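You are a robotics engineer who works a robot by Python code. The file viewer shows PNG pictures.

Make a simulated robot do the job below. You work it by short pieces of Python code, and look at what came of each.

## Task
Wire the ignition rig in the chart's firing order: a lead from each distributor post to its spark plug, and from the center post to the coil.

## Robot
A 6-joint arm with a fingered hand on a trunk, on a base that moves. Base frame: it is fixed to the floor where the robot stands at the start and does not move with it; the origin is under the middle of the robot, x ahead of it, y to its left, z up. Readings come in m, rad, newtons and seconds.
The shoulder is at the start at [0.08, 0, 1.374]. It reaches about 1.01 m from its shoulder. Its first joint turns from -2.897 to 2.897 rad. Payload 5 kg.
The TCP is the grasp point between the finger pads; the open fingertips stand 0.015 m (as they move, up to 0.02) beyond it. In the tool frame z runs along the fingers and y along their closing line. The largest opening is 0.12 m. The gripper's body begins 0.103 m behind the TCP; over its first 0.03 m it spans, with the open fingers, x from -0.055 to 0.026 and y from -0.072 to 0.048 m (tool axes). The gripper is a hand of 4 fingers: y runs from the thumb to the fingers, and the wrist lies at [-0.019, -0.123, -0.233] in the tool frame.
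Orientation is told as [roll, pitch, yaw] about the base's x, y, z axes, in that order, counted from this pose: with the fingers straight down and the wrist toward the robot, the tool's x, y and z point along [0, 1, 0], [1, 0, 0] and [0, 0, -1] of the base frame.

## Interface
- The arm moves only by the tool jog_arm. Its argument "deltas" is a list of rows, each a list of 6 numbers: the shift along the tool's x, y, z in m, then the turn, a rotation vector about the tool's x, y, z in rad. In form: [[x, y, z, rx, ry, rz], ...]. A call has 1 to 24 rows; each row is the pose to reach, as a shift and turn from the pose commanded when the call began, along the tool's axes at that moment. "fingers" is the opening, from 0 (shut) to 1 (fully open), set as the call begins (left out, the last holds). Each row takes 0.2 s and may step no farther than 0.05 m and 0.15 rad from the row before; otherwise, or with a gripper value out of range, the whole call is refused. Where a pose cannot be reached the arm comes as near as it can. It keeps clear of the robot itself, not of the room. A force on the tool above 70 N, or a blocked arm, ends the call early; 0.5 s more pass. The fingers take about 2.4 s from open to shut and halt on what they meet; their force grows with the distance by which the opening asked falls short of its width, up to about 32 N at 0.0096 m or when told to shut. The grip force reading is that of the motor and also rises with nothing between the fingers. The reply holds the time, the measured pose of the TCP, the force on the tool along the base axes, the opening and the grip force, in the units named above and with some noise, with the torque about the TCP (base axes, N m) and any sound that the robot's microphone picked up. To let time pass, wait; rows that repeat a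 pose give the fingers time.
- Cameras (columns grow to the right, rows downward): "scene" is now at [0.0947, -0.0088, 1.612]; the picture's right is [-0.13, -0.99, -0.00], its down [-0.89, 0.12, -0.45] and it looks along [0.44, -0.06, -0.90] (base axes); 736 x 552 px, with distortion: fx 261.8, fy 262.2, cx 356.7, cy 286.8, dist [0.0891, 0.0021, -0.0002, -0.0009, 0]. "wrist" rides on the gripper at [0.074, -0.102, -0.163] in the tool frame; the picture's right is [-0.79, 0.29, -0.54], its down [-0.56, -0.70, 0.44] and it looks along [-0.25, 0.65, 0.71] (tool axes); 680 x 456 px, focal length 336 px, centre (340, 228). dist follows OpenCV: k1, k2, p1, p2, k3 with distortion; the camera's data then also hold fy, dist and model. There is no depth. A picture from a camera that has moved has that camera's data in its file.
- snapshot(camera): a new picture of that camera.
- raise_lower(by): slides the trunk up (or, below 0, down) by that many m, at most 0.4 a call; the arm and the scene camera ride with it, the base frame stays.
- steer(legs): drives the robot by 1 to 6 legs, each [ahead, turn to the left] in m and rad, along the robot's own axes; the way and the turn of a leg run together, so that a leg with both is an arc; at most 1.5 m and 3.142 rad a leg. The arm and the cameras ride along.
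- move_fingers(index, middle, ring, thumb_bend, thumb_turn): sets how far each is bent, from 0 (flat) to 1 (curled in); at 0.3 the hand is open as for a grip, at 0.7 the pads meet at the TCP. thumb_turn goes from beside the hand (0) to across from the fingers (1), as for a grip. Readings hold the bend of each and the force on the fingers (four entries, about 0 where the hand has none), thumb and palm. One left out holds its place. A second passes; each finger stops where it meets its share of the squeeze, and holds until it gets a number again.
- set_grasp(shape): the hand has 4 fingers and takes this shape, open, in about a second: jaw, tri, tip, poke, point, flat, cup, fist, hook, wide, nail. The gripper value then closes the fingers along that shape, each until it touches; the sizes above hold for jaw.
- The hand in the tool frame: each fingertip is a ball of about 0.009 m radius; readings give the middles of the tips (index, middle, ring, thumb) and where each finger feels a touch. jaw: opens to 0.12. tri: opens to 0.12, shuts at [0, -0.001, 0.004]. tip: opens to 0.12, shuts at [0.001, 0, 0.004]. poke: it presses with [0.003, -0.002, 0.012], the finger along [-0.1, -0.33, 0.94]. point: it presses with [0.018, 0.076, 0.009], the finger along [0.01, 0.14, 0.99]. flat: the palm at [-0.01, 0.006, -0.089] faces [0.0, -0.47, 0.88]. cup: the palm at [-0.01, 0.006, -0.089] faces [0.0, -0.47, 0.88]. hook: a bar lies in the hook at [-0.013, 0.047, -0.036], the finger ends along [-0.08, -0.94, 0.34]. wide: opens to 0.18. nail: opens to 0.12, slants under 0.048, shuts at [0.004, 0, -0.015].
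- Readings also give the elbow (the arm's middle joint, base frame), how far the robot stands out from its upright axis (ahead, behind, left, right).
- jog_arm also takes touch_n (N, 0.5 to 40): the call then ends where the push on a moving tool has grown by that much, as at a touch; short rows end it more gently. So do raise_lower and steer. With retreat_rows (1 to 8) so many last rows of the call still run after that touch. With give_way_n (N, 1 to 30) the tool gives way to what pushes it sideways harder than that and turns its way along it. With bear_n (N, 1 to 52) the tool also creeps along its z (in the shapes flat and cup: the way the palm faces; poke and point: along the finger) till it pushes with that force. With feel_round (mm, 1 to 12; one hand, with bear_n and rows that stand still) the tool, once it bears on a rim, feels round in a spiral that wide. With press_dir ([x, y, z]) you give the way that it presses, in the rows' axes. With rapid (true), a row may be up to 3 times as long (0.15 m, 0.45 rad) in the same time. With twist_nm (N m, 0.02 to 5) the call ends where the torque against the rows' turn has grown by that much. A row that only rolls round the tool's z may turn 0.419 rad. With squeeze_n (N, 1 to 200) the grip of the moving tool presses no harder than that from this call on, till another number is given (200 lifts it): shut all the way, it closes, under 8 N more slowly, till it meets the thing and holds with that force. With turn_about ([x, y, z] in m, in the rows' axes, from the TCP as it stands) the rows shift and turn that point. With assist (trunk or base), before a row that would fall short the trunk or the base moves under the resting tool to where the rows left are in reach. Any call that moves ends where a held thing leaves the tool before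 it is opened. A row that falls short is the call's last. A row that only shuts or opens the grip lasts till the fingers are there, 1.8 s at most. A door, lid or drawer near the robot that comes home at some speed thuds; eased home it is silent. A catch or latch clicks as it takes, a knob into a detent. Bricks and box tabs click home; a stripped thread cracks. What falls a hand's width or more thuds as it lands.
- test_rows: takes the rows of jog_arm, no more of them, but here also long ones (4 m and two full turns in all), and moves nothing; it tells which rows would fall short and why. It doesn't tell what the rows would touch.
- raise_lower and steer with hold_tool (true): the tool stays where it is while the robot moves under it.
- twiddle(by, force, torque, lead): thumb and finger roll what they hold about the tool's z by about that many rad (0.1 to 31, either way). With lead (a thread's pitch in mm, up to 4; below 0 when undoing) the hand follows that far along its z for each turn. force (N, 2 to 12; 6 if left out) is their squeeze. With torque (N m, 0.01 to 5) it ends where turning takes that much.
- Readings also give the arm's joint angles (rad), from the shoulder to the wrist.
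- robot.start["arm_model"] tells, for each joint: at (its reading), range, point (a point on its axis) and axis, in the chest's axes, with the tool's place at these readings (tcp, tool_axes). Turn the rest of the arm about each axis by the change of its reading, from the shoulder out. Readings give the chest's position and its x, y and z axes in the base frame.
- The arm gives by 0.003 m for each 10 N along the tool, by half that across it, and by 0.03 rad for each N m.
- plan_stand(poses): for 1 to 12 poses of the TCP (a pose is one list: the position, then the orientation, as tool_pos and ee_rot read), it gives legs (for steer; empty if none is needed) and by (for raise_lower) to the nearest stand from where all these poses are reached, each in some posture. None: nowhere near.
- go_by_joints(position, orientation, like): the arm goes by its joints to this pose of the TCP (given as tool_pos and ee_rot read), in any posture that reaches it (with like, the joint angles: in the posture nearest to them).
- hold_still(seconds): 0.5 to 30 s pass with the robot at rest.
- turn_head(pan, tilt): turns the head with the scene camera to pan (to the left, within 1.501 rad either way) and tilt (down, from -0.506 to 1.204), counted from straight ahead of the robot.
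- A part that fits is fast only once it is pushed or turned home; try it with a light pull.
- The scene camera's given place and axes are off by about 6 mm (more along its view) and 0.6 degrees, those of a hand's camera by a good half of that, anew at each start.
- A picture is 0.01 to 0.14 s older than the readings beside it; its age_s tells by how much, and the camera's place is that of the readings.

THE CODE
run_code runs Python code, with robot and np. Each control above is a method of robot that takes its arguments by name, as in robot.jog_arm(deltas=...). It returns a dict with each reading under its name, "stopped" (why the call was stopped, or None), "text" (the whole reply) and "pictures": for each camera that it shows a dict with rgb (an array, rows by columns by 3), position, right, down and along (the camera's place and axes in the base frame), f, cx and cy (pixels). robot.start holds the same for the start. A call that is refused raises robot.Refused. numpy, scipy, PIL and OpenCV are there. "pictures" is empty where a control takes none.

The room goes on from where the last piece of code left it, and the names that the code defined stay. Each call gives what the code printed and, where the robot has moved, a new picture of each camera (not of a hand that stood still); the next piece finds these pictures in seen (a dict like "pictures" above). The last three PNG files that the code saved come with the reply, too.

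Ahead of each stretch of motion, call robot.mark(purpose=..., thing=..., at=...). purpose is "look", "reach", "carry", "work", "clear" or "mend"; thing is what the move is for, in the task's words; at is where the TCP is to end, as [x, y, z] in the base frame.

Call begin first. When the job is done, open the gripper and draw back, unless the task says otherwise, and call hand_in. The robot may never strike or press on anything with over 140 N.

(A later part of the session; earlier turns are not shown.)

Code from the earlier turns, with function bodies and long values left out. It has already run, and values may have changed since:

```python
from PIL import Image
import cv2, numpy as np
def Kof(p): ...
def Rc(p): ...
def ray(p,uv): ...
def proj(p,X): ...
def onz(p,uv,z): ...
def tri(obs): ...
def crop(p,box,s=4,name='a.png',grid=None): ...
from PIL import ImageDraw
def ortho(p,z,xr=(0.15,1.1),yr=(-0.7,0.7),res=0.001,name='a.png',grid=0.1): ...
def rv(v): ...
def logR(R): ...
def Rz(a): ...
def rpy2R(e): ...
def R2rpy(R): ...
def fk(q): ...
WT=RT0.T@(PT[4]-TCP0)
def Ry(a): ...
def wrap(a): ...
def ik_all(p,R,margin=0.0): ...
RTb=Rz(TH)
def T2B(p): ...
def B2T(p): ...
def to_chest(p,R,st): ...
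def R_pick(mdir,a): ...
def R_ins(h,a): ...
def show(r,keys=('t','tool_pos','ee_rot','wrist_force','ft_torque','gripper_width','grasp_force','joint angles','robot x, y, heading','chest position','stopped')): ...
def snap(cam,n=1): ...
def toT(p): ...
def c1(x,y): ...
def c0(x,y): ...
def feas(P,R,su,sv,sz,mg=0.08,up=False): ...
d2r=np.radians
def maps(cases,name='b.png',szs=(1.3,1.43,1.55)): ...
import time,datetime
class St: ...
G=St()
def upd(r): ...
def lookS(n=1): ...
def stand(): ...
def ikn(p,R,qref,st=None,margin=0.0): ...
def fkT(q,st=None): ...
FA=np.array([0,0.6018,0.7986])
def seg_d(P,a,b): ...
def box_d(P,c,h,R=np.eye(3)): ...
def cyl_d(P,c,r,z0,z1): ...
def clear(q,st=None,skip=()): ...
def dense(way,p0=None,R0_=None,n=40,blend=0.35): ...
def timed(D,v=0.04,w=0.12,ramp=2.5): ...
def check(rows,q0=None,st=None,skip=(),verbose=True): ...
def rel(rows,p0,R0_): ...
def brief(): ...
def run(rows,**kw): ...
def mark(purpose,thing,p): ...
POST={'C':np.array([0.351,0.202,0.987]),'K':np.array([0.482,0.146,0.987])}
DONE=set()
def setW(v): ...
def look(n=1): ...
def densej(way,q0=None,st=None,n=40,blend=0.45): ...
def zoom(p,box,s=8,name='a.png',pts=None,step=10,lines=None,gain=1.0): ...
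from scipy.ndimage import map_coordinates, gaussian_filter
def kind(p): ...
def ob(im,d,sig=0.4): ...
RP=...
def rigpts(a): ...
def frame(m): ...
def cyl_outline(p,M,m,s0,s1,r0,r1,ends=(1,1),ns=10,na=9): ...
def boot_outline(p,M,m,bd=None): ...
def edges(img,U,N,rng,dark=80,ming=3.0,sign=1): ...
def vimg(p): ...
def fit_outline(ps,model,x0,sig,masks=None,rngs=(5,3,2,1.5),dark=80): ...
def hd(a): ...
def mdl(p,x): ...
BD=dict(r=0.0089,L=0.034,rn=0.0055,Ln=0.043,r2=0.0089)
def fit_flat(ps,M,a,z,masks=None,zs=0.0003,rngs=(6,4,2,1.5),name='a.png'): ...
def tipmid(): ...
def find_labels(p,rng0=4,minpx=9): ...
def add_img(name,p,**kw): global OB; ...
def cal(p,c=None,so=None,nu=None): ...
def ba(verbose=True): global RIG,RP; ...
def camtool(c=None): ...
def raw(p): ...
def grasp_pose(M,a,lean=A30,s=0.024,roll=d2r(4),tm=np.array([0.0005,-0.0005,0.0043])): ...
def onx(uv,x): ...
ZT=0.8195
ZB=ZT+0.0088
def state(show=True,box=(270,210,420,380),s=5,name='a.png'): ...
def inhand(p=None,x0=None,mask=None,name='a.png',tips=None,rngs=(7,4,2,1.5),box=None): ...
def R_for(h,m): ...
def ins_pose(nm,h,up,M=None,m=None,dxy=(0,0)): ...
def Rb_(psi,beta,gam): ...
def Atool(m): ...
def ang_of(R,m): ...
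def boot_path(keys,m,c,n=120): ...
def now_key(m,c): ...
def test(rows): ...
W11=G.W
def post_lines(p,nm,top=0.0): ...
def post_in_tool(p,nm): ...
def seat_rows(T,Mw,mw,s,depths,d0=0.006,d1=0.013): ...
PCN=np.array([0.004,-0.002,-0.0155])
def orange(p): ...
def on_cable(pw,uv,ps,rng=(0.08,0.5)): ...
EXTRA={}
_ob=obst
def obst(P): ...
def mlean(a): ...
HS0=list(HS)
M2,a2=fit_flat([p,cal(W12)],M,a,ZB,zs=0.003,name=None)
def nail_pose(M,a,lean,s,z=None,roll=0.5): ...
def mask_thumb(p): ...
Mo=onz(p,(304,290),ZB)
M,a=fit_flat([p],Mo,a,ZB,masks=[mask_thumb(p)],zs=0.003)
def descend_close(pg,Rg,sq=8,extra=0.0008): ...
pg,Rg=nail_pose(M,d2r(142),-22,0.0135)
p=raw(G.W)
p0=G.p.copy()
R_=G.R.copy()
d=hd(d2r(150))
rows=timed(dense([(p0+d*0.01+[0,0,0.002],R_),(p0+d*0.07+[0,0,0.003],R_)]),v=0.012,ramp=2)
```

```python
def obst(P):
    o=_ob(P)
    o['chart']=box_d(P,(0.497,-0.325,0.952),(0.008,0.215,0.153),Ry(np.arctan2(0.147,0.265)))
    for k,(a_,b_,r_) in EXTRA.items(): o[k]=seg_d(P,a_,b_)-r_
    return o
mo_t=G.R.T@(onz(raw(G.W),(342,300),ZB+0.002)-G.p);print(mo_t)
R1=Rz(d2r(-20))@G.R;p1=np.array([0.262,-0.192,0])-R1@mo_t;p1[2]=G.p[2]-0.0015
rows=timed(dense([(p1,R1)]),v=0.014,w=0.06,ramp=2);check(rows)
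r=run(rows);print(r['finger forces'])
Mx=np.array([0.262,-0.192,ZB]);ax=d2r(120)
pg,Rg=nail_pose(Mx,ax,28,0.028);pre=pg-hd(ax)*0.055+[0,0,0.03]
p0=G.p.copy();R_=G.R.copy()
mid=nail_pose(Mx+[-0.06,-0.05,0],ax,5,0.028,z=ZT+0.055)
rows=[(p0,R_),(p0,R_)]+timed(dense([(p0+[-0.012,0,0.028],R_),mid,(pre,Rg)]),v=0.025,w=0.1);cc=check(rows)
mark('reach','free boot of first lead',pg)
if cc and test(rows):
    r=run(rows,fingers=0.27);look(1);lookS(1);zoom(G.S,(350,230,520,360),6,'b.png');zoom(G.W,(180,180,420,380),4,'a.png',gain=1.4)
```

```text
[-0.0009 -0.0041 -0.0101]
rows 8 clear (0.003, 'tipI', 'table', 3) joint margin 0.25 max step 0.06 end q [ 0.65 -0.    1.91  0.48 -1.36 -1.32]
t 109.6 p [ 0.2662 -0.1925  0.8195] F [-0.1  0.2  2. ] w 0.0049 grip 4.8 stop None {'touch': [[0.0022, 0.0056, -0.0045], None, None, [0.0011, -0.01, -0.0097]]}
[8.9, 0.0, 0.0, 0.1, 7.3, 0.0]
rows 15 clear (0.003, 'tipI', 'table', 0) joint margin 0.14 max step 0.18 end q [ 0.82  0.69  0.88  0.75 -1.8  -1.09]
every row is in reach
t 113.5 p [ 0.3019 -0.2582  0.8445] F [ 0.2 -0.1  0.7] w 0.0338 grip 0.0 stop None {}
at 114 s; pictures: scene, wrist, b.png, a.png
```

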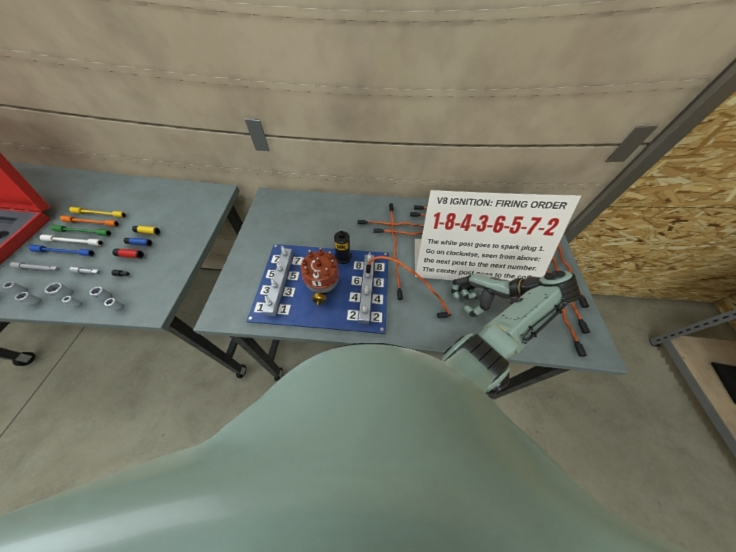

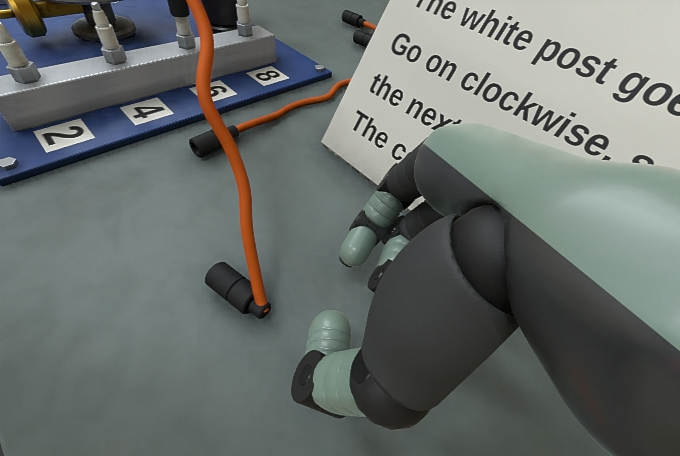

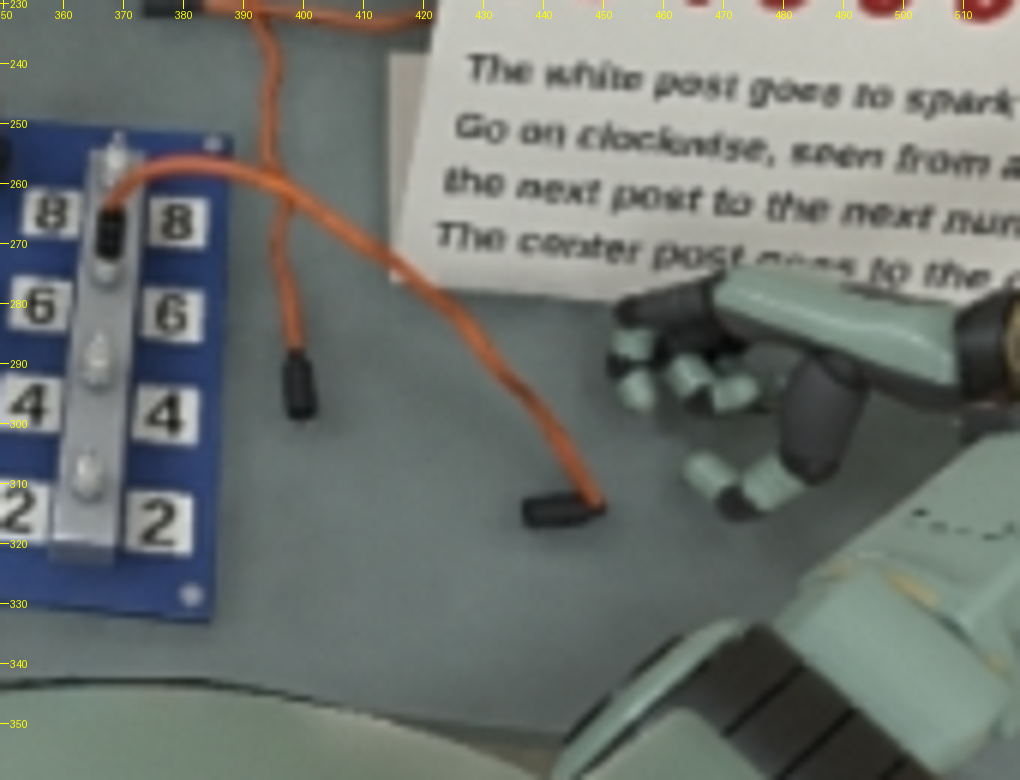

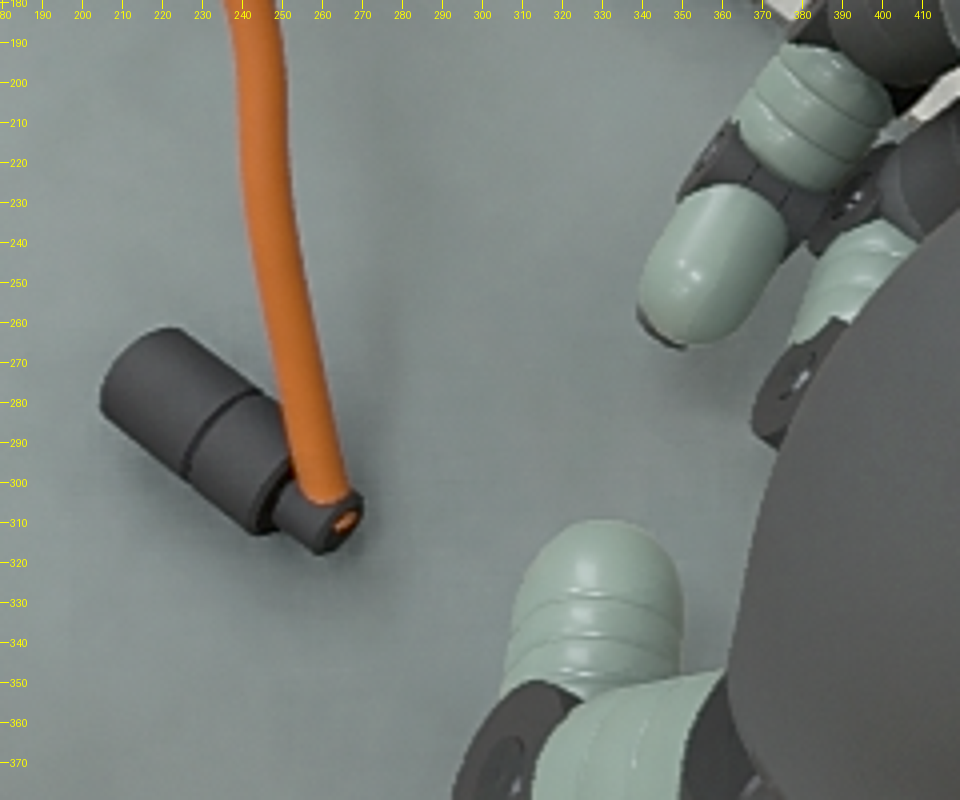

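```python
def fit_seed(p,um,un,**kw):
    Mo=onz(p,um,ZB);Ne=onz(p,un,ZB);return fit_flat([p],Mo,np.arctan2(*(Mo-Ne)[[1,0]]),ZB,zs=0.0002,**kw)
p=raw(G.W);M,a=fit_seed(p,(213,271),(265,310),name=None)
pg,Rg=nail_pose(M,a,30,0.0275)
pre=pg+[0,0,0.019]-hd(a)*0.008
rows=timed(dense([(pg-hd(a)*0.04+[0,0,0.022],Rg),(pre,Rg)]),v=0.02,w=0.08);cc=check(rows);print(clear(ikn(pg,Rg,G.q),skip=('table',)))
if cc and test(rows):
    r=run(rows,fingers=0.26);look(1);p=raw(G.W);M,a=fit_flat([p],M,a,ZB,masks=[mask_thumb(p)],zs=0.0002)
```

```text
boot [ 0.2652 -0.1926  1.7591  0.8284] deg 100.8 sd [0.0001 0.0002 0.0044 0.0003] (41, 0.34)
rows 8 clear (0.019, 'tipI', 'table', 7) joint margin 0.24 max step 0.09 end q [ 0.86  0.39  1.34  0.81 -1.73 -0.74]
(0.09, 'idxP', 'chart')
every row is in reach
t 115.6 p [ 0.2708 -0.2218  0.8345] F [-0.7  0.6 -0.1] w 0.0311 grip 0.0 stop None {}
boot [ 0.2638 -0.1919  1.7672  0.8286] deg 101.3 sd [0.0002 0.0002 0.0079 0.0004] (35, 0.57)
at 116 s; pictures: scene, wrist, a.png
```

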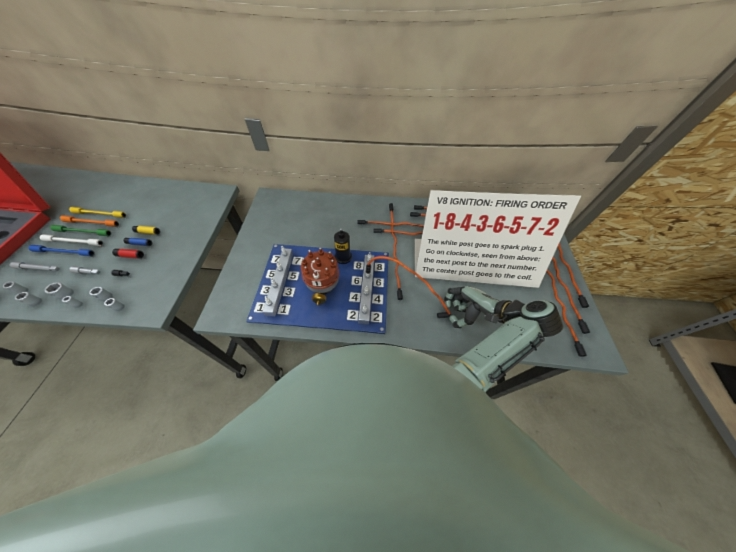

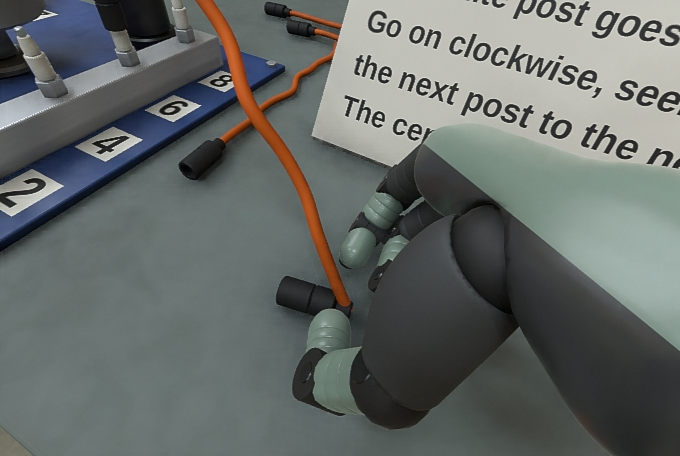

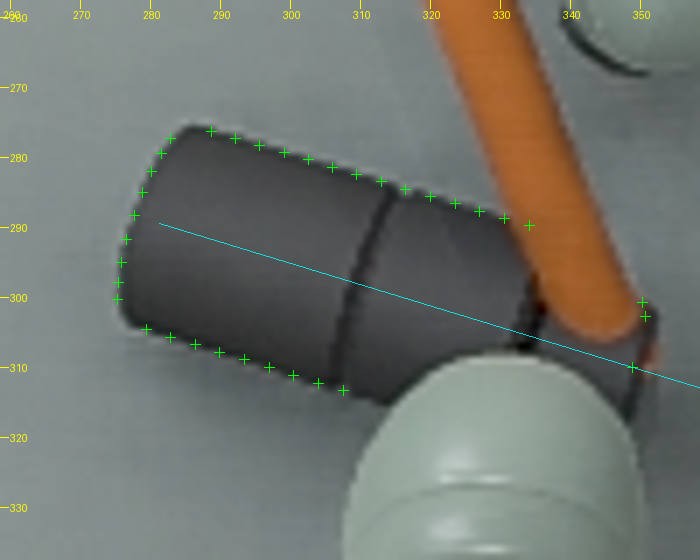

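```python
pg,Rg=nail_pose(M,a,30,0.0265,roll=1.5)
ok=descend_close(pg,Rg,sq=8);state(False);G.ih=np.array([d2r(30),0,0.0265,0,0]);inhand()
```

```text
t 118.4 p [ 0.269  -0.2136  0.8148] F [-0.2 -0.4  3.2] w 0.0305 grip 0.0 stop stopped in row 11: the force on the tool changed by as much as was asked; the commanded pose now lies on the row's line, as far along as the tool got {'touch': [[-0.0017, 0.0185, -0.0074], None, None, None]}
tips over table [0.0104 0.0106] [2.1, 0.1, 0.0, 0.1, 0.0, 0.0]
t 120.1 p [ 0.2698 -0.2133  0.8149] F [-0.8 -0.7  1.3] w 0.0125 grip 3.5 stop None {'touch': [[0.0035, 0.0066, -0.0145], None, None, [0.0022, -0.0102, -0.0141]]}
ff [3.3, 0.0, 0.0, 0.0, 4.0, 0.1] tips over table [0.0102 0.0118]
tips [ 0.005   0.0127 -0.0144  0.0029 -0.0189 -0.0169] ff [3.3, 0.0, 0.0, 0.0, 4.0, 0.1] mean [-0.09, -0.12, 1.6] tq [0.0, 0.02, -0.02]
in hand: lean 30.6 yaw -2.7 s 0.0267 off -0.0014 y -0.0021 sd [2.7 1.7 0.4 1.1 0.8] (30, 0.2) M [ 0.0276 -0.0054 -0.0033]
at 120 s; pictures: scene, wrist, a.png
```

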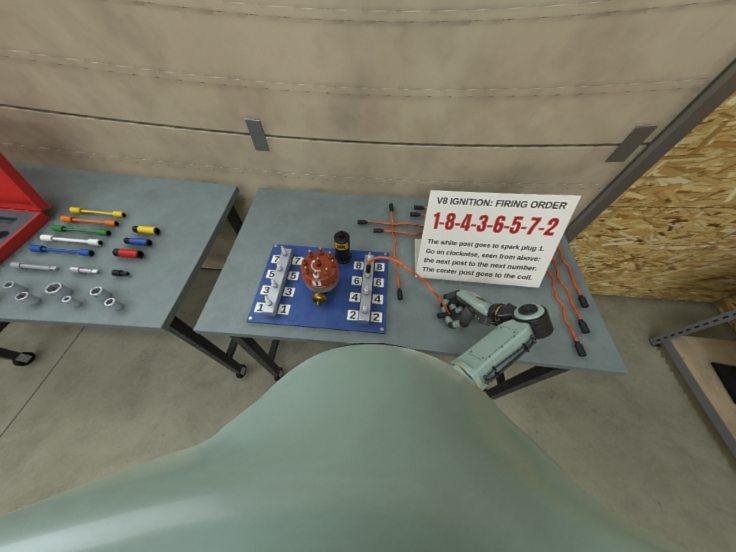

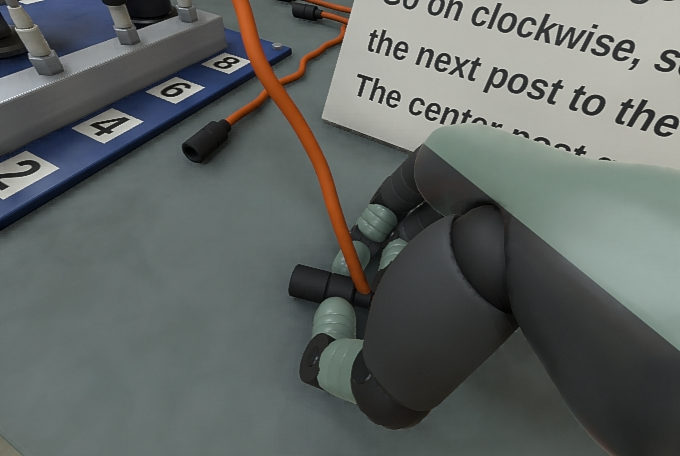

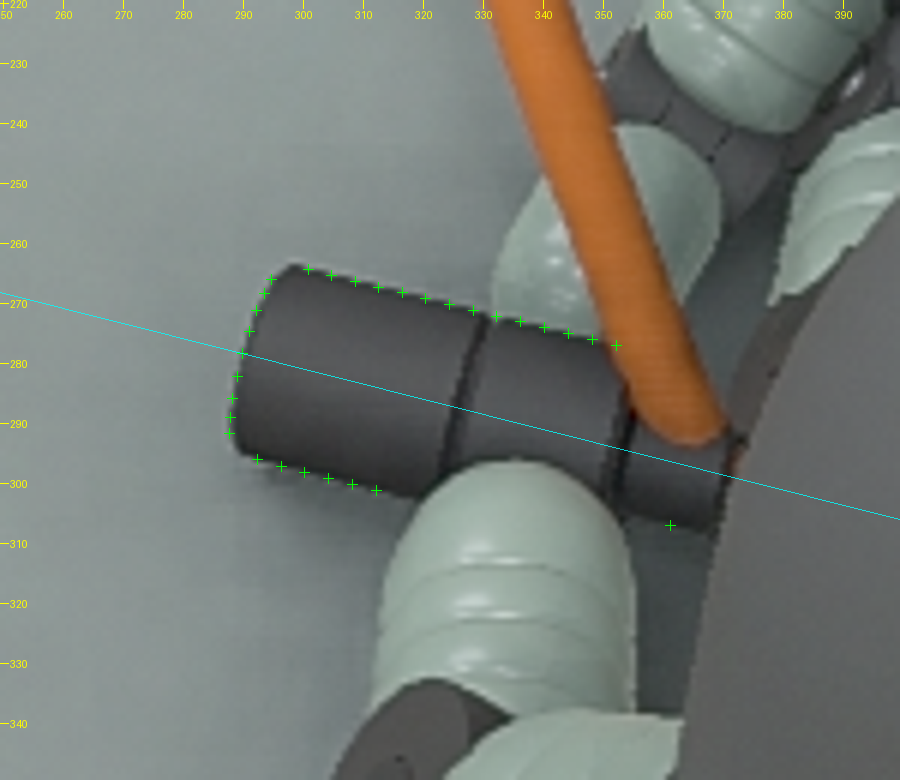

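```python
from scipy.optimize import minimize
NS=24;LC=0.392;ls_=LC/NS
def rod_solve(X,A,tA,B=None,spheres=None,wEI=250.,wbEI=0.,floor=True,iters=400,tB=None):
    "rod clamped at A along tA, pinned at B or free; energies in units of EI"
    ks=2e7;kc=3e6;sc=1e-3
    def f(y):
        P=y.reshape(-1,3)*sc;P=np.r_[[A-tA*ls_],[A],P] if B is None else np.r_[[A-tA*ls_],[A],P,[B]]
        g=np.zeros_like(P);e=np.diff(P,axis=0);l=np.linalg.norm(e,axis=1);t=e/l[:,None]
        E=0.5*ks*((l-ls_)**2).sum();ge=ks*(l-ls_)[:,None]*t
        kb=np.full(len(t)-1,1/ls_);kb[0]*=2;c=(t[:-1]*t[1:]).sum(1);E+=(kb*(1-c)).sum()
        ge[:-1]-=kb[:,None]*(t[1:]-c[:,None]*t[:-1])/l[:-1,None];ge[1:]-=kb[:,None]*(t[:-1]-c[:,None]*t[1:])/l[1:,None]
        g[1:]+=ge;g[:-1]-=ge
        E+=wEI*ls_*P[2:,2].sum()+wbEI*P[-1,2];g[2:,2]+=wEI*ls_;g[-1,2]+=wbEI
        if floor:
            on=(P[:,0]>0.145);d=np.minimum(P[:,2]-ZT-0.006,0)*on;E+=0.5*kc*(d*d).sum();g[:,2]+=kc*d
        if spheres is not None:
            for w_ in (0,0.5):
                Q=P[2:-1]*(1-w_)+P[3:]*w_;D=Q[:,None]-spheres[None,:,:3];n=np.linalg.norm(D,axis=2);d=np.minimum(n-spheres[:,3]-0.0035,0)
                E+=0.5*kc*(d*d).sum();gq=(kc*(d/n)[...,None]*D).sum(1);g[2:-1]+=gq*(1-w_);g[3:]+=gq*w_
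        return E,(g[2:] if B is None else g[2:-1]).ravel()*sc
    y=(X[1:] if B is None else X[1:-1]).ravel()/sc
    s=minimize(f,y,jac=True,method='L-BFGS-B',options=dict(maxiter=iters,maxcor=30,ftol=1e-13,gtol=1e-6))
    P=s.x.reshape(-1,3)*sc;return np.r_[[A],P] if B is None else np.r_[[A],P,[B]]
def arch0(A,B):
    t=np.linspace(0,1,NS+1)[:,None];C1=A+[0,0,0.16];C2=B+(A-B)*0.3+[0,0,0.12];return (1-t)**3*A+3*t*(1-t)**2*C1+3*t*t*(1-t)*C2+t**3*B
UP=np.array([0,0,1.]);A6=POST['P6']+[0,0,0.0225]
obs=np.array([[0.0454,0.957],[0.0273,0.9808],[0.0001,0.9943],[-0.0306,0.9948],[-0.0793,0.9784],[-0.1321,0.9476],[-0.1803,0.906],[-0.2263,0.8577]])
for w in (0,100,200,350,600):
    B=np.array([0.392,-0.252,0.829]);X=rod_solve(arch0(A6,B),A6,UP,B,wEI=w,iters=3000)
    Xd=np.concatenate([np.linspace(X[i],X[i+1],10) for i in range(NS)]);print(w,'top',X[:,2].max().round(3),'err',np.array([np.linalg.norm(Xd[:,1:]-o,axis=1).min() for o in obs]).round(3),'end slope',np.degrees(np.arctan2(X[-3,2]-X[-1,2],X[-3,1]-X[-1,1])).round())
```

```text
0 top 0.99 err [0.002 0.005 0.007 0.005 0.002 0.002 0.002 0.001] end slope 47.0
100 top 0.99 err [0.002 0.005 0.007 0.005 0.002 0.003 0.003 0.002] end slope 46.0
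200 top 0.99 err [0.002 0.005 0.006 0.005 0.002 0.005 0.005 0.002] end slope 45.0
350 top 0.99 err [0.002 0.004 0.006 0.005 0.003 0.007 0.007 0.003] end slope 43.0
600 top 0.991 err [0.001 0.003 0.005 0.004 0.005 0.012 0.013 0.007] end slope 38.0
at 120 s; pictures: none, as the robot has not moved
```

```python
HS=HS0+[('tipI',(0.005,0.011,-0.0145),0.009),('tipT',(0.003,-0.017,-0.0165),0.0105)]
def chain(pts,n=3):
    pts=np.array(pts,float);return np.concatenate([np.linspace(pts[i],pts[i+1],n,endpoint=False) for i in range(len(pts)-1)]+[pts[-1:]])
HSP=np.concatenate([chain([(0.005,0.012,-0.0145,0.009),(0.008,0.030,-0.026,0.0105),(0.011,0.043,-0.052,0.011),(0.016,0.036,-0.085,0.013)]),
 chain([(0.003,-0.018,-0.0165,0.0105),(0.003,-0.040,-0.030,0.012),(0.004,-0.05,-0.065,0.016),(0.004,-0.035,-0.11,0.02)]),
 chain([(-0.012,-0.003,-0.068,0.009),(-0.012,0.0,-0.047,0.0105),(-0.012,0.03,-0.043,0.011),(-0.01,0.036,-0.085,0.012)],2),
 chain([(-0.033,-0.005,-0.077,0.009),(-0.034,0.0,-0.054,0.0105),(-0.034,0.028,-0.048,0.011),(-0.036,0.034,-0.088,0.012)],2),
 chain([(0.008,0.02,-0.098,0.019),(0.004,-0.03,-0.125,0.022)],3),chain([(-0.038,0.02,-0.098,0.02),(-0.036,-0.03,-0.125,0.024)],3),
 chain([np.r_[WT+FA*0.11,0.035],np.r_[WT+FA*0.05,0.045],np.r_[WT,0.06]],2),chain([(0.077,-0.108,-0.17,0.017),(0.02,-0.08,-0.17,0.008)],4)])
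def env_spheres():
    S=[]
    for k,c in POST.items():
        for dz in (0.004,0.014,0.026): S.append(np.r_[c-[0,0,dz],0.006])
        if k in DONE: S+=[np.r_[c+[0,0,dz],0.009] for dz in (-0.01,0.004)]
    C=POST['C'];S.append(np.r_[C[0],C[1],C[2]-0.075,0.04])
    for t in np.arange(12)*np.pi/6: S.append(np.r_[C[:2]+0.045*hd(t)[:2],C[2]-0.06,0.021])
    for dz in (0.055,0.08,0.105,0.13): S.append(np.r_[POST['K']-[0,0,dz],0.026])
    return np.array(S)
def sim_path(D,X,A,neck_t,n=60,wEI=120.,anchor=None):
    out=[];E=env_spheres();E=E[np.linalg.norm(E[:,:3]-A,axis=1)>0.045]
    for i in np.linspace(0,len(D)-1,n).round().astype(int):
        p,R=D[i];S=np.r_[np.c_[p+HSP[:,:3]@R.T,HSP[:,3]],E];B=p+R@neck_t
        X=X+np.linspace(0,1,NS+1)[:,None]**2*(B-X[-1]);X=rod_solve(X,A,UP,B,S,wEI,iters=250);out.append((X,S,p,R))
    return out
def draw_sim(frames,name='a.png',boot=None):
    W=330;sh=Image.new('RGB',(W*len(frames),W*2),(235,235,235));D=ImageDraw.Draw(sh);k=W/0.66
    for j,(X,S,p,R) in enumerate(frames):
        for row,f in enumerate((lambda P:(j*W+(0.45-P[1])*k,(0.70-P[0])*k),lambda P:(j*W+(0.45-P[1])*k,W+(1.42-P[2])*k))):
            for s in S: x,y=f(s);D.ellipse([x-s[3]*k,y-s[3]*k,x+s[3]*k,y+s[3]*k],outline=(120,150,130))
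            if boot is not None: D.line([f(p+R@boot[0]),f(p+R@boot[1])],fill=(0,0,0),width=8)
            D.line([f(P) for P in X],fill=(230,90,20),width=3)
    sh.save(name)
m=G.bm;cN=G.bM-m*0.0415;k0=now_key(m,cN);print(k0[0],np.degrees(k0[1:]))
T=POST['D4'];h=25
keys=[k0,(k0[0]+[0.01,0.005,0.07],k0[1],d2r(5),d2r(5)),(np.array([0.37,-0.17,1.08]),d2r(100),d2r(45),d2r(50)),(np.array([0.46,0.02,1.22]),d2r(95),d2r(85),d2r(88)),(np.array([0.43,0.19,1.17]),d2r(90+h),d2r(90),d2r(90)),(T+[0,0,0.0415+0.02],d2r(90+h),d2r(90),d2r(90))]
D=boot_path(keys,m,cN,n=240);rows=timed(D,v=0.045,w=0.13);cc=check(rows)
if cc: print(np.array(cc['qs']).round(2)[::3])
X0=rod_solve(arch0(A6,k0[0]),A6,UP,k0[0],wEI=120,iters=2000)
t0=time.time();fr=sim_path(D,X0,A6,cN,n=120);print(time.time()-t0)
draw_sim([fr[i] for i in (0,45,75,100,119)],boot=(G.bM,cN))
```

```text
[ 0.2717 -0.2335  0.8308] [103.773    0.5205   0.542 ]
rows 27 clear (0.009, 'tipT', 'table', 0) joint margin 0.25 max step 0.14 end q [ 0.01  0.27  1.91  1.01 -1.48 -2.04]
[[ 0.85  0.37  1.34  0.8  -1.71 -0.75]
 [ 0.83  0.33  1.68  0.89 -1.73 -0.68]
 [ 0.79  0.29  1.86  0.99 -1.58 -0.85]
 [ 0.74  0.29  1.92  1.09 -1.46 -1.12]
 [ 0.65  0.36  1.94  1.15 -1.44 -1.37]
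 [ 0.5   0.5   1.94  1.13 -1.51 -1.57]
 [ 0.26  0.59  1.97  0.97 -1.61 -1.64]
 [ 0.08  0.57  1.92  1.03 -1.65 -1.79]
 [ 0.01  0.33  1.93  1.01 -1.52 -1.97]]
39.64402937889099
at 120 s; pictures: a.png
```

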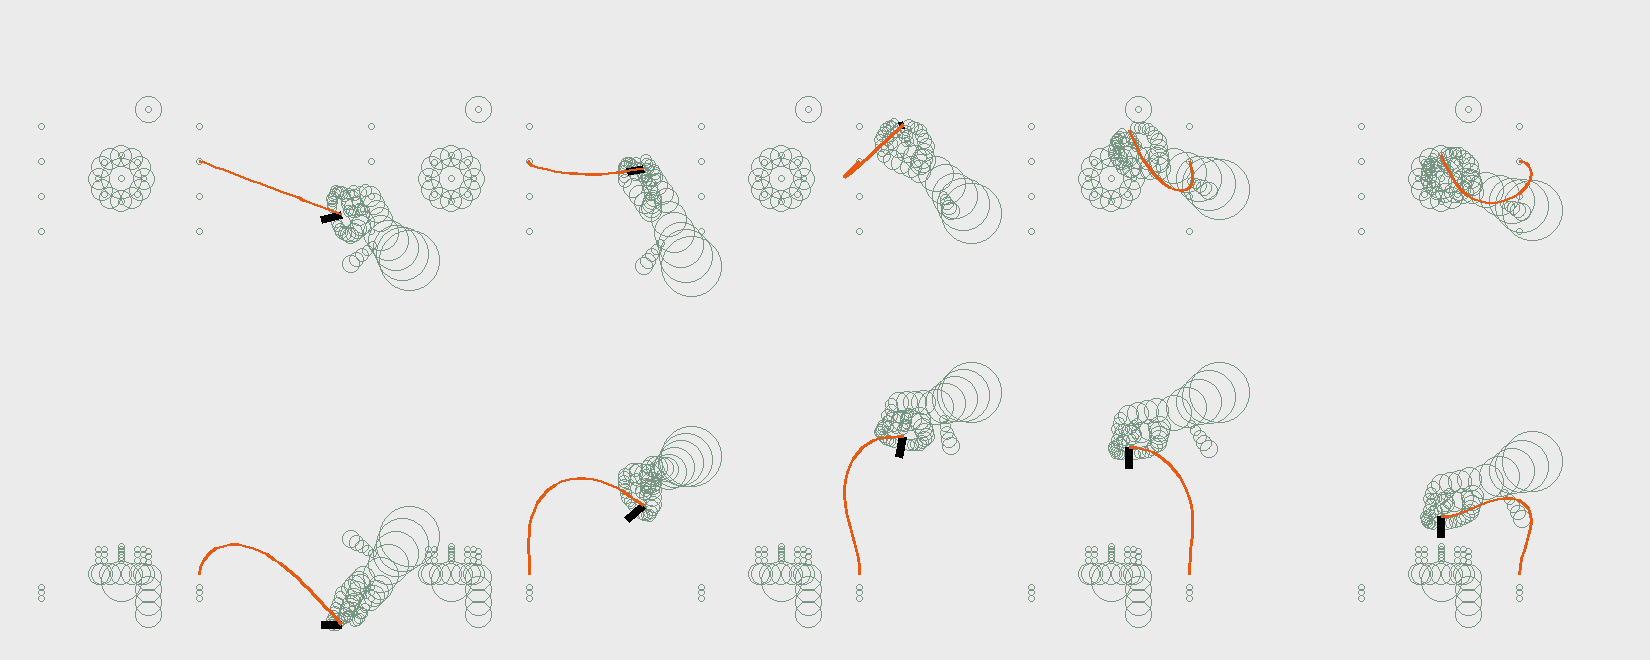

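```python
def obst(P):
    o={'table':box_d(P,(0.492,-0.055,ZT-0.03),(0.35,0.635,0.03)),'table2':box_d(P,(0.492,1.3,ZT-0.03),(0.35,0.6,0.03)),'wall':0.885-P[:,0],
       'chart':box_d(P,(0.497,-0.325,0.952),(0.008,0.215,0.153),Ry(np.arctan2(0.147,0.265))),'foot':box_d(P,(0.52,-0.325,ZT),(0.1,0.215,0.004)),
       'board':box_d(P,(RP['u0']+0.01,RP['v0'],ZT+0.004),(0.168,0.228,0.005)),
       'cap':cyl_d(P,POST['C'],0.066,ZT,RP['zd']-0.033),'coil':cyl_d(P,POST['K'],0.028,ZT,POST['K'][2]-0.034),'can':seg_d(P,(0.245,0.209,0.88),(0.27,0.209,0.88))-0.024,
       'railL':box_d(P,(RP['u0'],RP['v0']+RP['hw'],ZT+0.02),(0.137,0.018,0.02)),'railR':box_d(P,(RP['u0'],RP['v0']-RP['hw'],ZT+0.02),(0.137,0.018,0.02))}
    for k,c in POST.items():
        if k in DONE: o[k]=np.minimum(cyl_d(P,c,0.009,ZT,c[2]+0.014),seg_d(P,c,c+[0,0,0.035])-0.005)
        else: o[k]=np.minimum(np.minimum(cyl_d(P,c,0.0033,ZT,c[2]),cyl_d(P,c,0.0058,ZT,c[2]-0.009)),cyl_d(P,c,0.009,ZT,c[2]-0.019))
    for k,(a_,b_,r_) in EXTRA.items(): o[k]=seg_d(P,a_,b_)-r_
    return o
HS=[('h%d'%i,tuple(s[:3]),s[3]) for i,s in enumerate(HSP)]
names=['idx']*10+['thumb']*10+['mid']*7+['ring']*7+['palm']*8+['flange']*5+['cam']*5
HS=[(n,h[1],h[2]) for n,h in zip(names,HS)];print(len(names),len(HSP))
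def scan_h(nm,lean,s,hs=range(-100,70,10),st=None):
    m=mlean(d2r(lean));Mt=PCN+m*s;out=[]
    for h in hs:
        p,R=ins_pose(nm,d2r(h),-0.0195,Mt,m);q=ikn(p,R,np.array([0,0.2,1.8,1,-1.2,-2]),st)
        out.append((h,None if q is None else clear(q,st,skip=(nm,))))
    print(nm,lean,s,out)
scan_h('D4',30,0.0267);scan_h('D4',22,0.0267)
```

```text
52 52
D4 30 0.0267 [(-100, (0.008, 'thumb', 'C')), (-90, (0.002, 'thumb', 'C')), (-80, (-0.002, 'thumb', 'C')), (-70, (-0.003, 'thumb', 'C')), (-60, (-0.0, 'thumb', 'C')), (-50, (0.002, 'thumb', 'C')), (-40, (0.007, 'thumb', 'C')), (-30, (0.005, 'thumb', 'D5')), (-20, (0.002, 'thumb', 'D5')), (-10, (-0.0, 'idx', 'D3')), (0, (-0.001, 'idx', 'D3')), (10, (-0.001, 'idx', 'D3')), (20, (0.001, 'idx', 'D3')), (30, (0.004, 'idx', 'D3')), (40, (0.004, 'idx', 'C')), (50, (-0.001, 'idx', 'C')), (60, (-0.004, 'idx', 'C'))]
D4 22 0.0267 [(-100, (0.008, 'thumb', 'D2')), (-90, (0.002, 'thumb', 'C')), (-80, (-0.003, 'thumb', 'C')), (-70, (-0.004, 'thumb', 'C')), (-60, (-0.002, 'thumb', 'C')), (-50, (-0.001, 'thumb', 'C')), (-40, (0.004, 'thumb', 'C')), (-30, (0.005, 'thumb', 'D5')), (-20, (0.002, 'thumb', 'D5')), (-10, (-0.002, 'idx', 'D3')), (0, (-0.003, 'idx', 'D3')), (10, (-0.003, 'idx', 'D3')), (20, (-0.0, 'idx', 'D3')), (30, (0.003, 'idx', 'D3')), (40, (0.001, 'idx', 'C')), (50, (-0.005, 'idx', 'C')), (60, (-0.007, 'idx', 'C'))]
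at 120 s; pictures: none, as the robot has not moved
```

```python
PROF=[(0.0008,0.0048,0.0031,0.0031),(0.0055,0.012,0.0043,0.0055),(0.013,0.0185,0.0056,0.0056)]
def post_outline(p,nm,d):
    T=POST[nm]+d;U=[];Nn=[]
    prof=PROF+[(0.0205,0.031,0.0068,0.0068) if nm[0]=='P' else (0.0205,0.031,0.0088,0.0088)]
    C=p['position'];w=(C-T)*[1,1,0];e1=w/np.linalg.norm(w);e2=np.cross(UP,e1);P=[];Tn=[];In=[]
    for s0,s1,r0,r1 in prof:
        for k in (0.2,0.5,0.8):
            for sg in (1,-1): c=T-UP*(s0+(s1-s0)*k);P.append(c+sg*e2*(r0+(r1-r0)*k));Tn.append(UP);In.append(c)
    el=abs(C[2]-T[2])/np.linalg.norm(C-T)
    for k in (-0.0008,0.0008): P.append(T+e2*k-np.sign(C[2]-T[2])*e1*0.0015);Tn.append(e2);In.append(T-UP*0.004)
    P=np.array(P);u=proj(p,np.r_[P,P+np.array(Tn)*1e-4,In]).reshape(3,-1,2);t=u[1]-u[0];n=np.stack([t[:,1],-t[:,0]],1);n/=np.linalg.norm(n,axis=1)[:,None];n*=np.sign(((u[0]-u[2])*n).sum(1))[:,None]
    return u[0],n,P
def hand_mask(U,p,boot=True):
    ct=camtool();S=HSP[:42];c=proj(ct,S[:,:3]);dist=(S[:,:3]-ct['position'])@ct['along'];rr=S[:,3]/dist*335.6+6
    if boot: B=np.linspace(G.bM,G.bM-G.bm*0.04,6);c=np.r_[c,proj(ct,B)];rr=np.r_[rr,np.full(6,20.)]
    return (np.linalg.norm(U[:,None]-c[None],axis=2)>rr).all(1)&~((U[:,0]>412)&(U[:,1]>118))
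def fit_posts(p,names,name=None,rngs=(5,3,1.5),sig=0.0012,center=None):
    "small shift of the rig that best matches the posts in picture p"
    img=[gaussian_filter(np.sqrt(p['rgb'][...,k].astype(float))*16,0.6) for k in range(3)];d=np.zeros(3)
    for rng in rngs:
        O=[post_outline(p,k,d) for k in names];U=np.concatenate([o[0] for o in O]);N=np.concatenate([o[1] for o in O]);P=np.concatenate([o[2] for o in O])
        own=np.concatenate([[i]*len(o[0]) for i,o in enumerate(O)])
        ok=hand_mask(U,p)&(U[:,0]>4)&(U[:,1]>4)&(U[:,0]<675)&(U[:,1]<451)
        C=p['position'];V=P-C;L=np.linalg.norm(V,axis=1);V/=L[:,None]
        for k in POST:   # hidden behind a nearer post
            w=POST[k][:2]-C[:2];t=(V[:,:2]@w)/(V[:,:2]**2).sum(1);Q=C+V*t[:,None];dd=np.linalg.norm(Q[:,:2]-POST[k][:2],axis=1);dz=POST[k][2]-Q[:,2]
            rad=np.where(dz>0.017,0.0105,0.007) if k not in DONE else 0.0105
            ok&=~((t>0)&(t<L-0.012)&(dd<rad)&(dz>(-0.03 if k in DONE else -0.002)))
        ts=np.arange(-rng-1,rng+1.01,0.25);X=U[:,None]+ts[None,:,None]*N[:,None];I=np.stack([map_coordinates(a_,[X[...,1],X[...,0]],order=1,mode='nearest') for a_ in img],-1)
        g=np.zeros(I.shape[:2]);g[:,2:-2]=np.linalg.norm(I[:,4:]-I[:,:-4],axis=-1);sc=g*np.exp(-0.5*(ts/(rng*0.8))**2);sc[:,:4]=0;sc[:,-4:]=0
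        j=sc.argmax(1);ii=np.arange(len(U));ok&=g[ii,j]>7;jj=np.clip(j[:,None]+np.arange(-3,4),0,len(ts)-1);w=g[ii[:,None],jj]**3;off=(w*ts[jj]).sum(1)/(w.sum(1)+1e-9)
        J=np.stack([((proj(p,P+np.eye(3)[k]*1e-4)-U)*N).sum(1)/1e-4 for k in range(3)],1)[ok];y=off[ok];x=np.zeros(3)
        for it in range(8):
            wt=1/(0.6**2)/(1+((J@x-y)/(0.25*rng+0.2))**2)*0.35;H=J.T@(J*wt[:,None])+np.eye(3)/sig**2;x=np.linalg.solve(H,J.T@(wt*y)-d/sig**2)
        d=d+x
    print('posts shift',(d*1000).round(1),'sd',(np.sqrt(np.diag(np.linalg.inv(H)))*1000).round(1),'n',ok.sum(),'med res %.2f'%np.median(np.abs(J@x-y)))
    if name:
        U=np.concatenate([post_outline(p,k,d)[0] for k in names]);c=proj(p,POST[center or names[0]])[0];zoom(p,(c[0]-90,c[1]-110,c[0]+110,c[1]+70),5,name,pts=U[ok],step=20,gain=1.3)
    return d
t0=time.time();print(fit_posts(raw(W11),['P6','P4','P8','D7','D0','C'],name='c.png'),time.time()-t0)
h=30
keys[-2]=(np.array([0.43,0.19,1.17]),d2r(90+h),d2r(90),d2r(90));keys[-1]=(T+[0,0,0.0415+0.018],d2r(90+h),d2r(90),d2r(90))
D=boot_path(keys,m,cN,n=240);rows=timed(D,v=0.049,w=0.148,ramp=2)
rows=[(G.p+[0,0,0.001],G.R)]+rows;cc=check(rows)
mark('carry','first lead to the distributor post for plug 6',T)
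if cc and test(rows):
    r=run(rows,squeeze_n=30,fingers=0.0);look(1);W14=G.W;inhand();lookS(1);zoom(G.S,(260,180,480,350),5,'b.png')
```

```text
posts shift [ 0.4  0.8 -0.1] sd [0.2 0.2 0.2] n 127 med res 0.78
[ 0.0004  0.0008 -0.0001] 0.4850425720214844
rows 25 clear (0.001, 'thumb', 'table', 0) joint margin 0.26 max step 0.15 end q [ 0.03  0.3   1.86  1.08 -1.54 -2.1 ]
every row is in reach
t 126.3 p [0.3997 0.2175 1.025 ] F [0.8 0.4 0.3] w 0.0075 grip 13.2 stop None {'touch': [[0.0031, 0.0065, -0.0141], None, None, [0.0033, -0.0096, -0.0165]]}
in hand: lean 31.8 yaw -6.1 s 0.0270 off -0.0008 y -0.0026 sd [2.4 1.5 0.3 0.9 0.6] (31, 0.26) M [ 0.0263 -0.007  -0.0016]
at 126 s; pictures: scene, wrist, c.png, a.png, b.png
```

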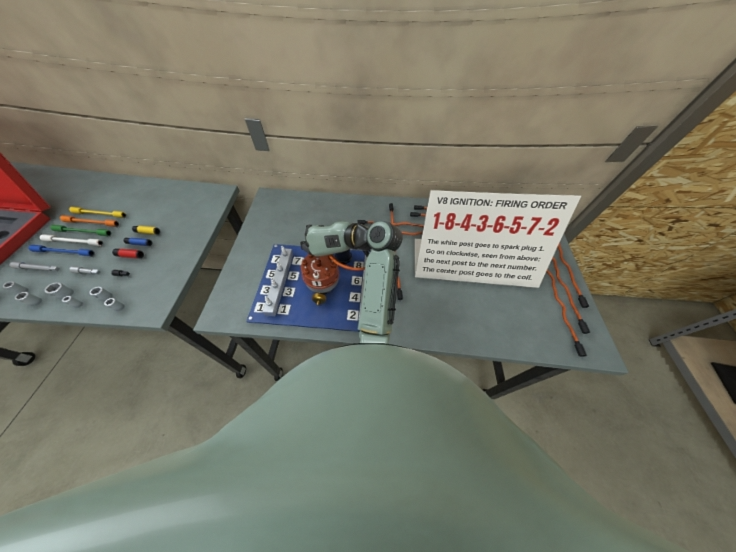

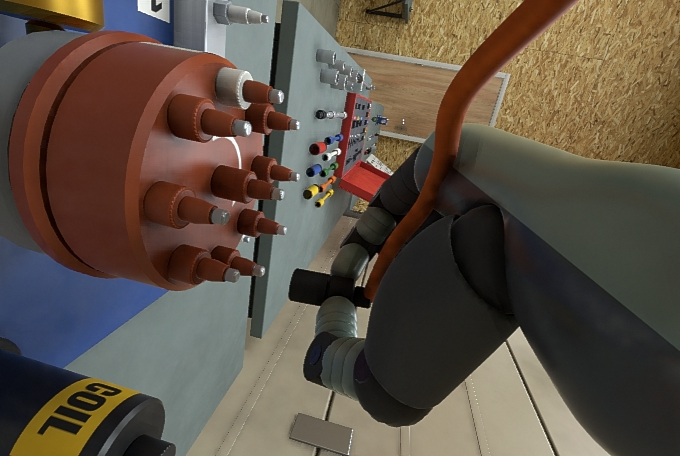

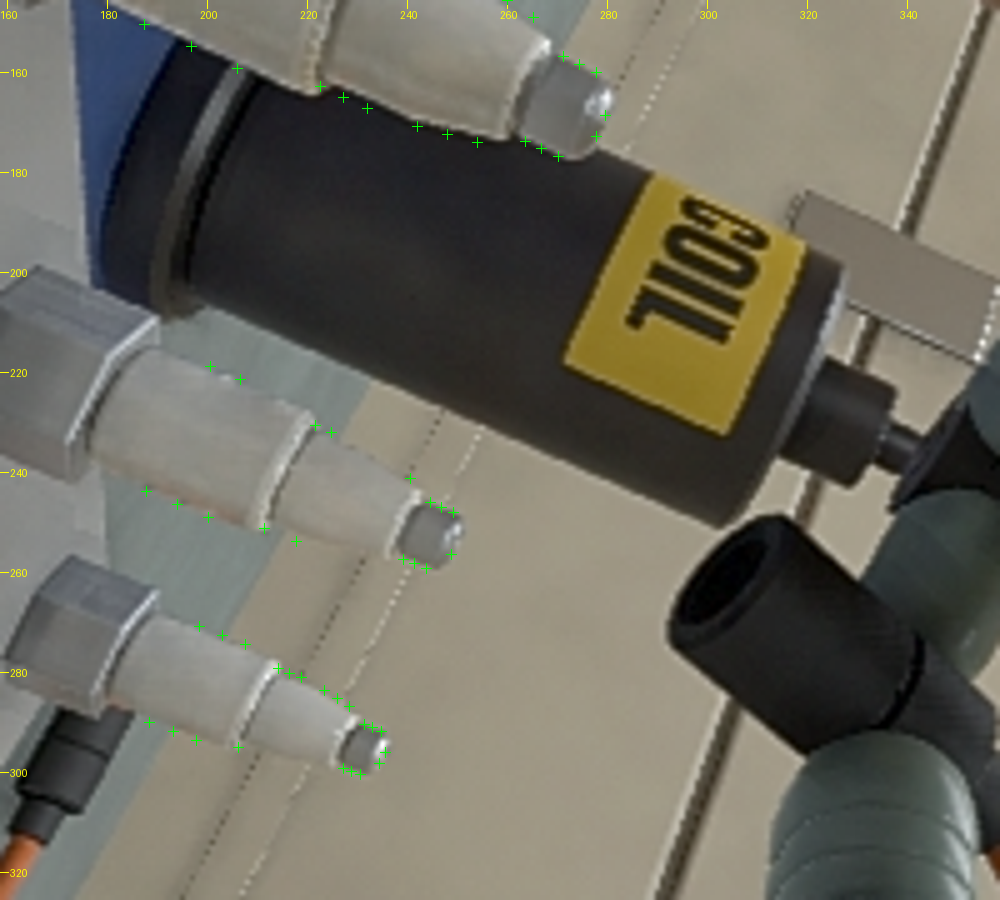

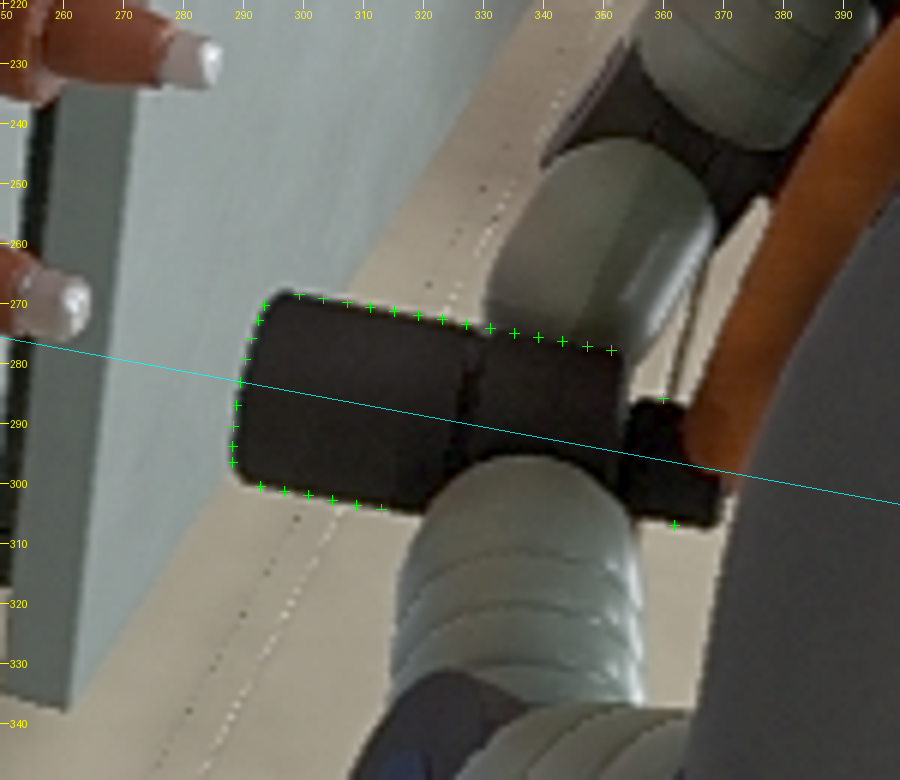

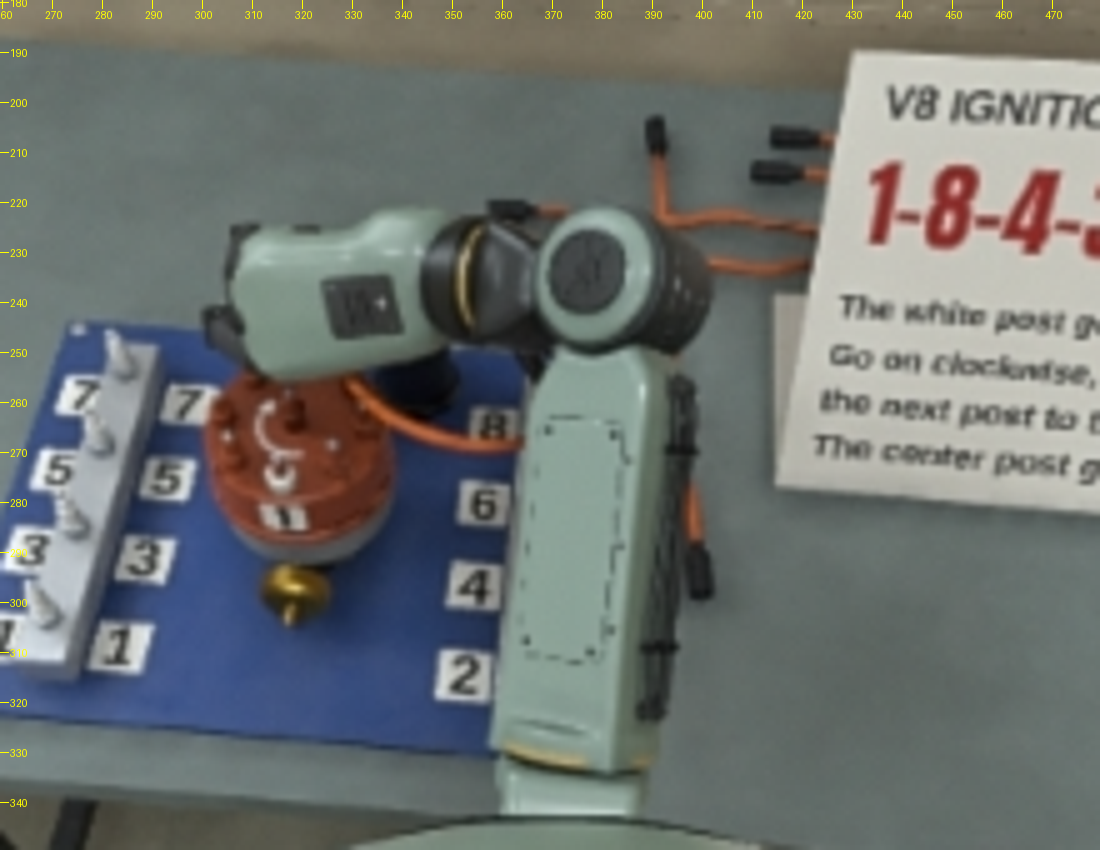

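```python
print('check on plug 6:',B2T([0.3725,0.1375,0.9157])+RTb.T@rpy2R([-1.38,-0.066,1.696])@np.array([0.0047,-0.002,-0.015]),POST['P6'])
PROF=[(0.001,0.0048,0.0028,0.0028),(0.0058,0.012,0.0039,0.005),(0.013,0.0185,0.005,0.005)]
def inhand(p=None,x0=None,name='a.png',rngs=(7,4,2,1.5),box=None,touch=None):
    p=p or G.W;tips=p['tips'];ct=camtool();ct['rgb']=p['rgb']
    ti,th=tips[0],tips[3];e=(ti-th)/np.linalg.norm(ti-th);mid=(ti+th)/2+e*0.0009
    tc=G.r.get('touch') if touch is None else touch
    if tc and tc[0] and tc[3]:
        dy=((np.array(tc[0])+tc[3])/2-mid)@e
        if abs(dy)<0.003: mid=mid+e*dy*0.5
    def pose(x):
        m=np.array([np.cos(x[0]),0,np.sin(x[0])]);m=m-e*(m@e);m/=np.linalg.norm(m);m=m*np.cos(x[1])+e*np.sin(x[1]);n=np.cross(m,e);n/=np.linalg.norm(n)
        return mid+e*x[4]+n*x[3]+m*x[2],m
    x0=np.r_[G.ih[0],0,G.ih[2],G.ih[3],0,0.009] if x0 is None else x0
    f=lambda q,x:boot_outline(q,*pose(x),dict(BD,r=x[5],r2=x[5],rn=x[5]*0.61))
    tu=proj(ct,th)[0]
    mk=lambda U:(np.linalg.norm(U-tu,axis=1)>25)&(U[:,0]<tu[0]+28)&~((U[:,1]>tu[1])&(U[:,0]>tu[0]-24))
    x,sd,dat,q=fit_outline([ct],f,x0,[0.3,0.07,0.006,0.003,0.0005,0.0003],[mk],rngs)
    M,m=pose(x);G.ih=x;G.bM=M;G.bm=m;G.ihq=q
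    print('in hand: lean %.1f skew %.1f s %.4f off %.4f y %.4f r %.4f'%(np.degrees(x[0]),np.degrees(x[1]),x[2],x[3],x[4],x[5]),'sd',np.r_[np.degrees(sd[:2]).round(1),(sd[2:5]*1000).round(1)],q,'M',M)
    if name:
        U=f(ct,x)[0];zoom(ct,box or (250,220,400,350),5,name,pts=U[dat[0][2]],lines=[proj(ct,np.array([M+m*0.03,M-m*0.06]))],gain=1.5)
    return M,m
inhand(W14,name=None)
DN=['D%d'%i for i in range(8)]+['C']
d=fit_posts(raw(W14),DN,name='c.png',center='D4')
Mw=W14['tp']+W14['tR']@G.bM;print('mouth - post',Mw-POST['D4']-d,'dir',W14['tR']@G.bm)
```

```text
check on plug 6: [0.3778 0.0525 0.9138] [0.3775 0.0509 0.9083]
in hand: lean 31.7 skew -0.1 s 0.0279 off 0.0032 y -0.0001 r 0.0090 sd [2.4 1.5 0.2 0.9 0.5] (32, 0.23) M [ 0.0252 -0.0046  0.0024]
posts shift [ 1.4 -0.1 -0. ] sd [0.1 0.2 0.2] n 204 med res 0.60
mouth - post [0.0047 0.0031 0.019 ] dir [ 0.0472 -0.0465 -0.9978]
at 126 s; pictures: c.png
```

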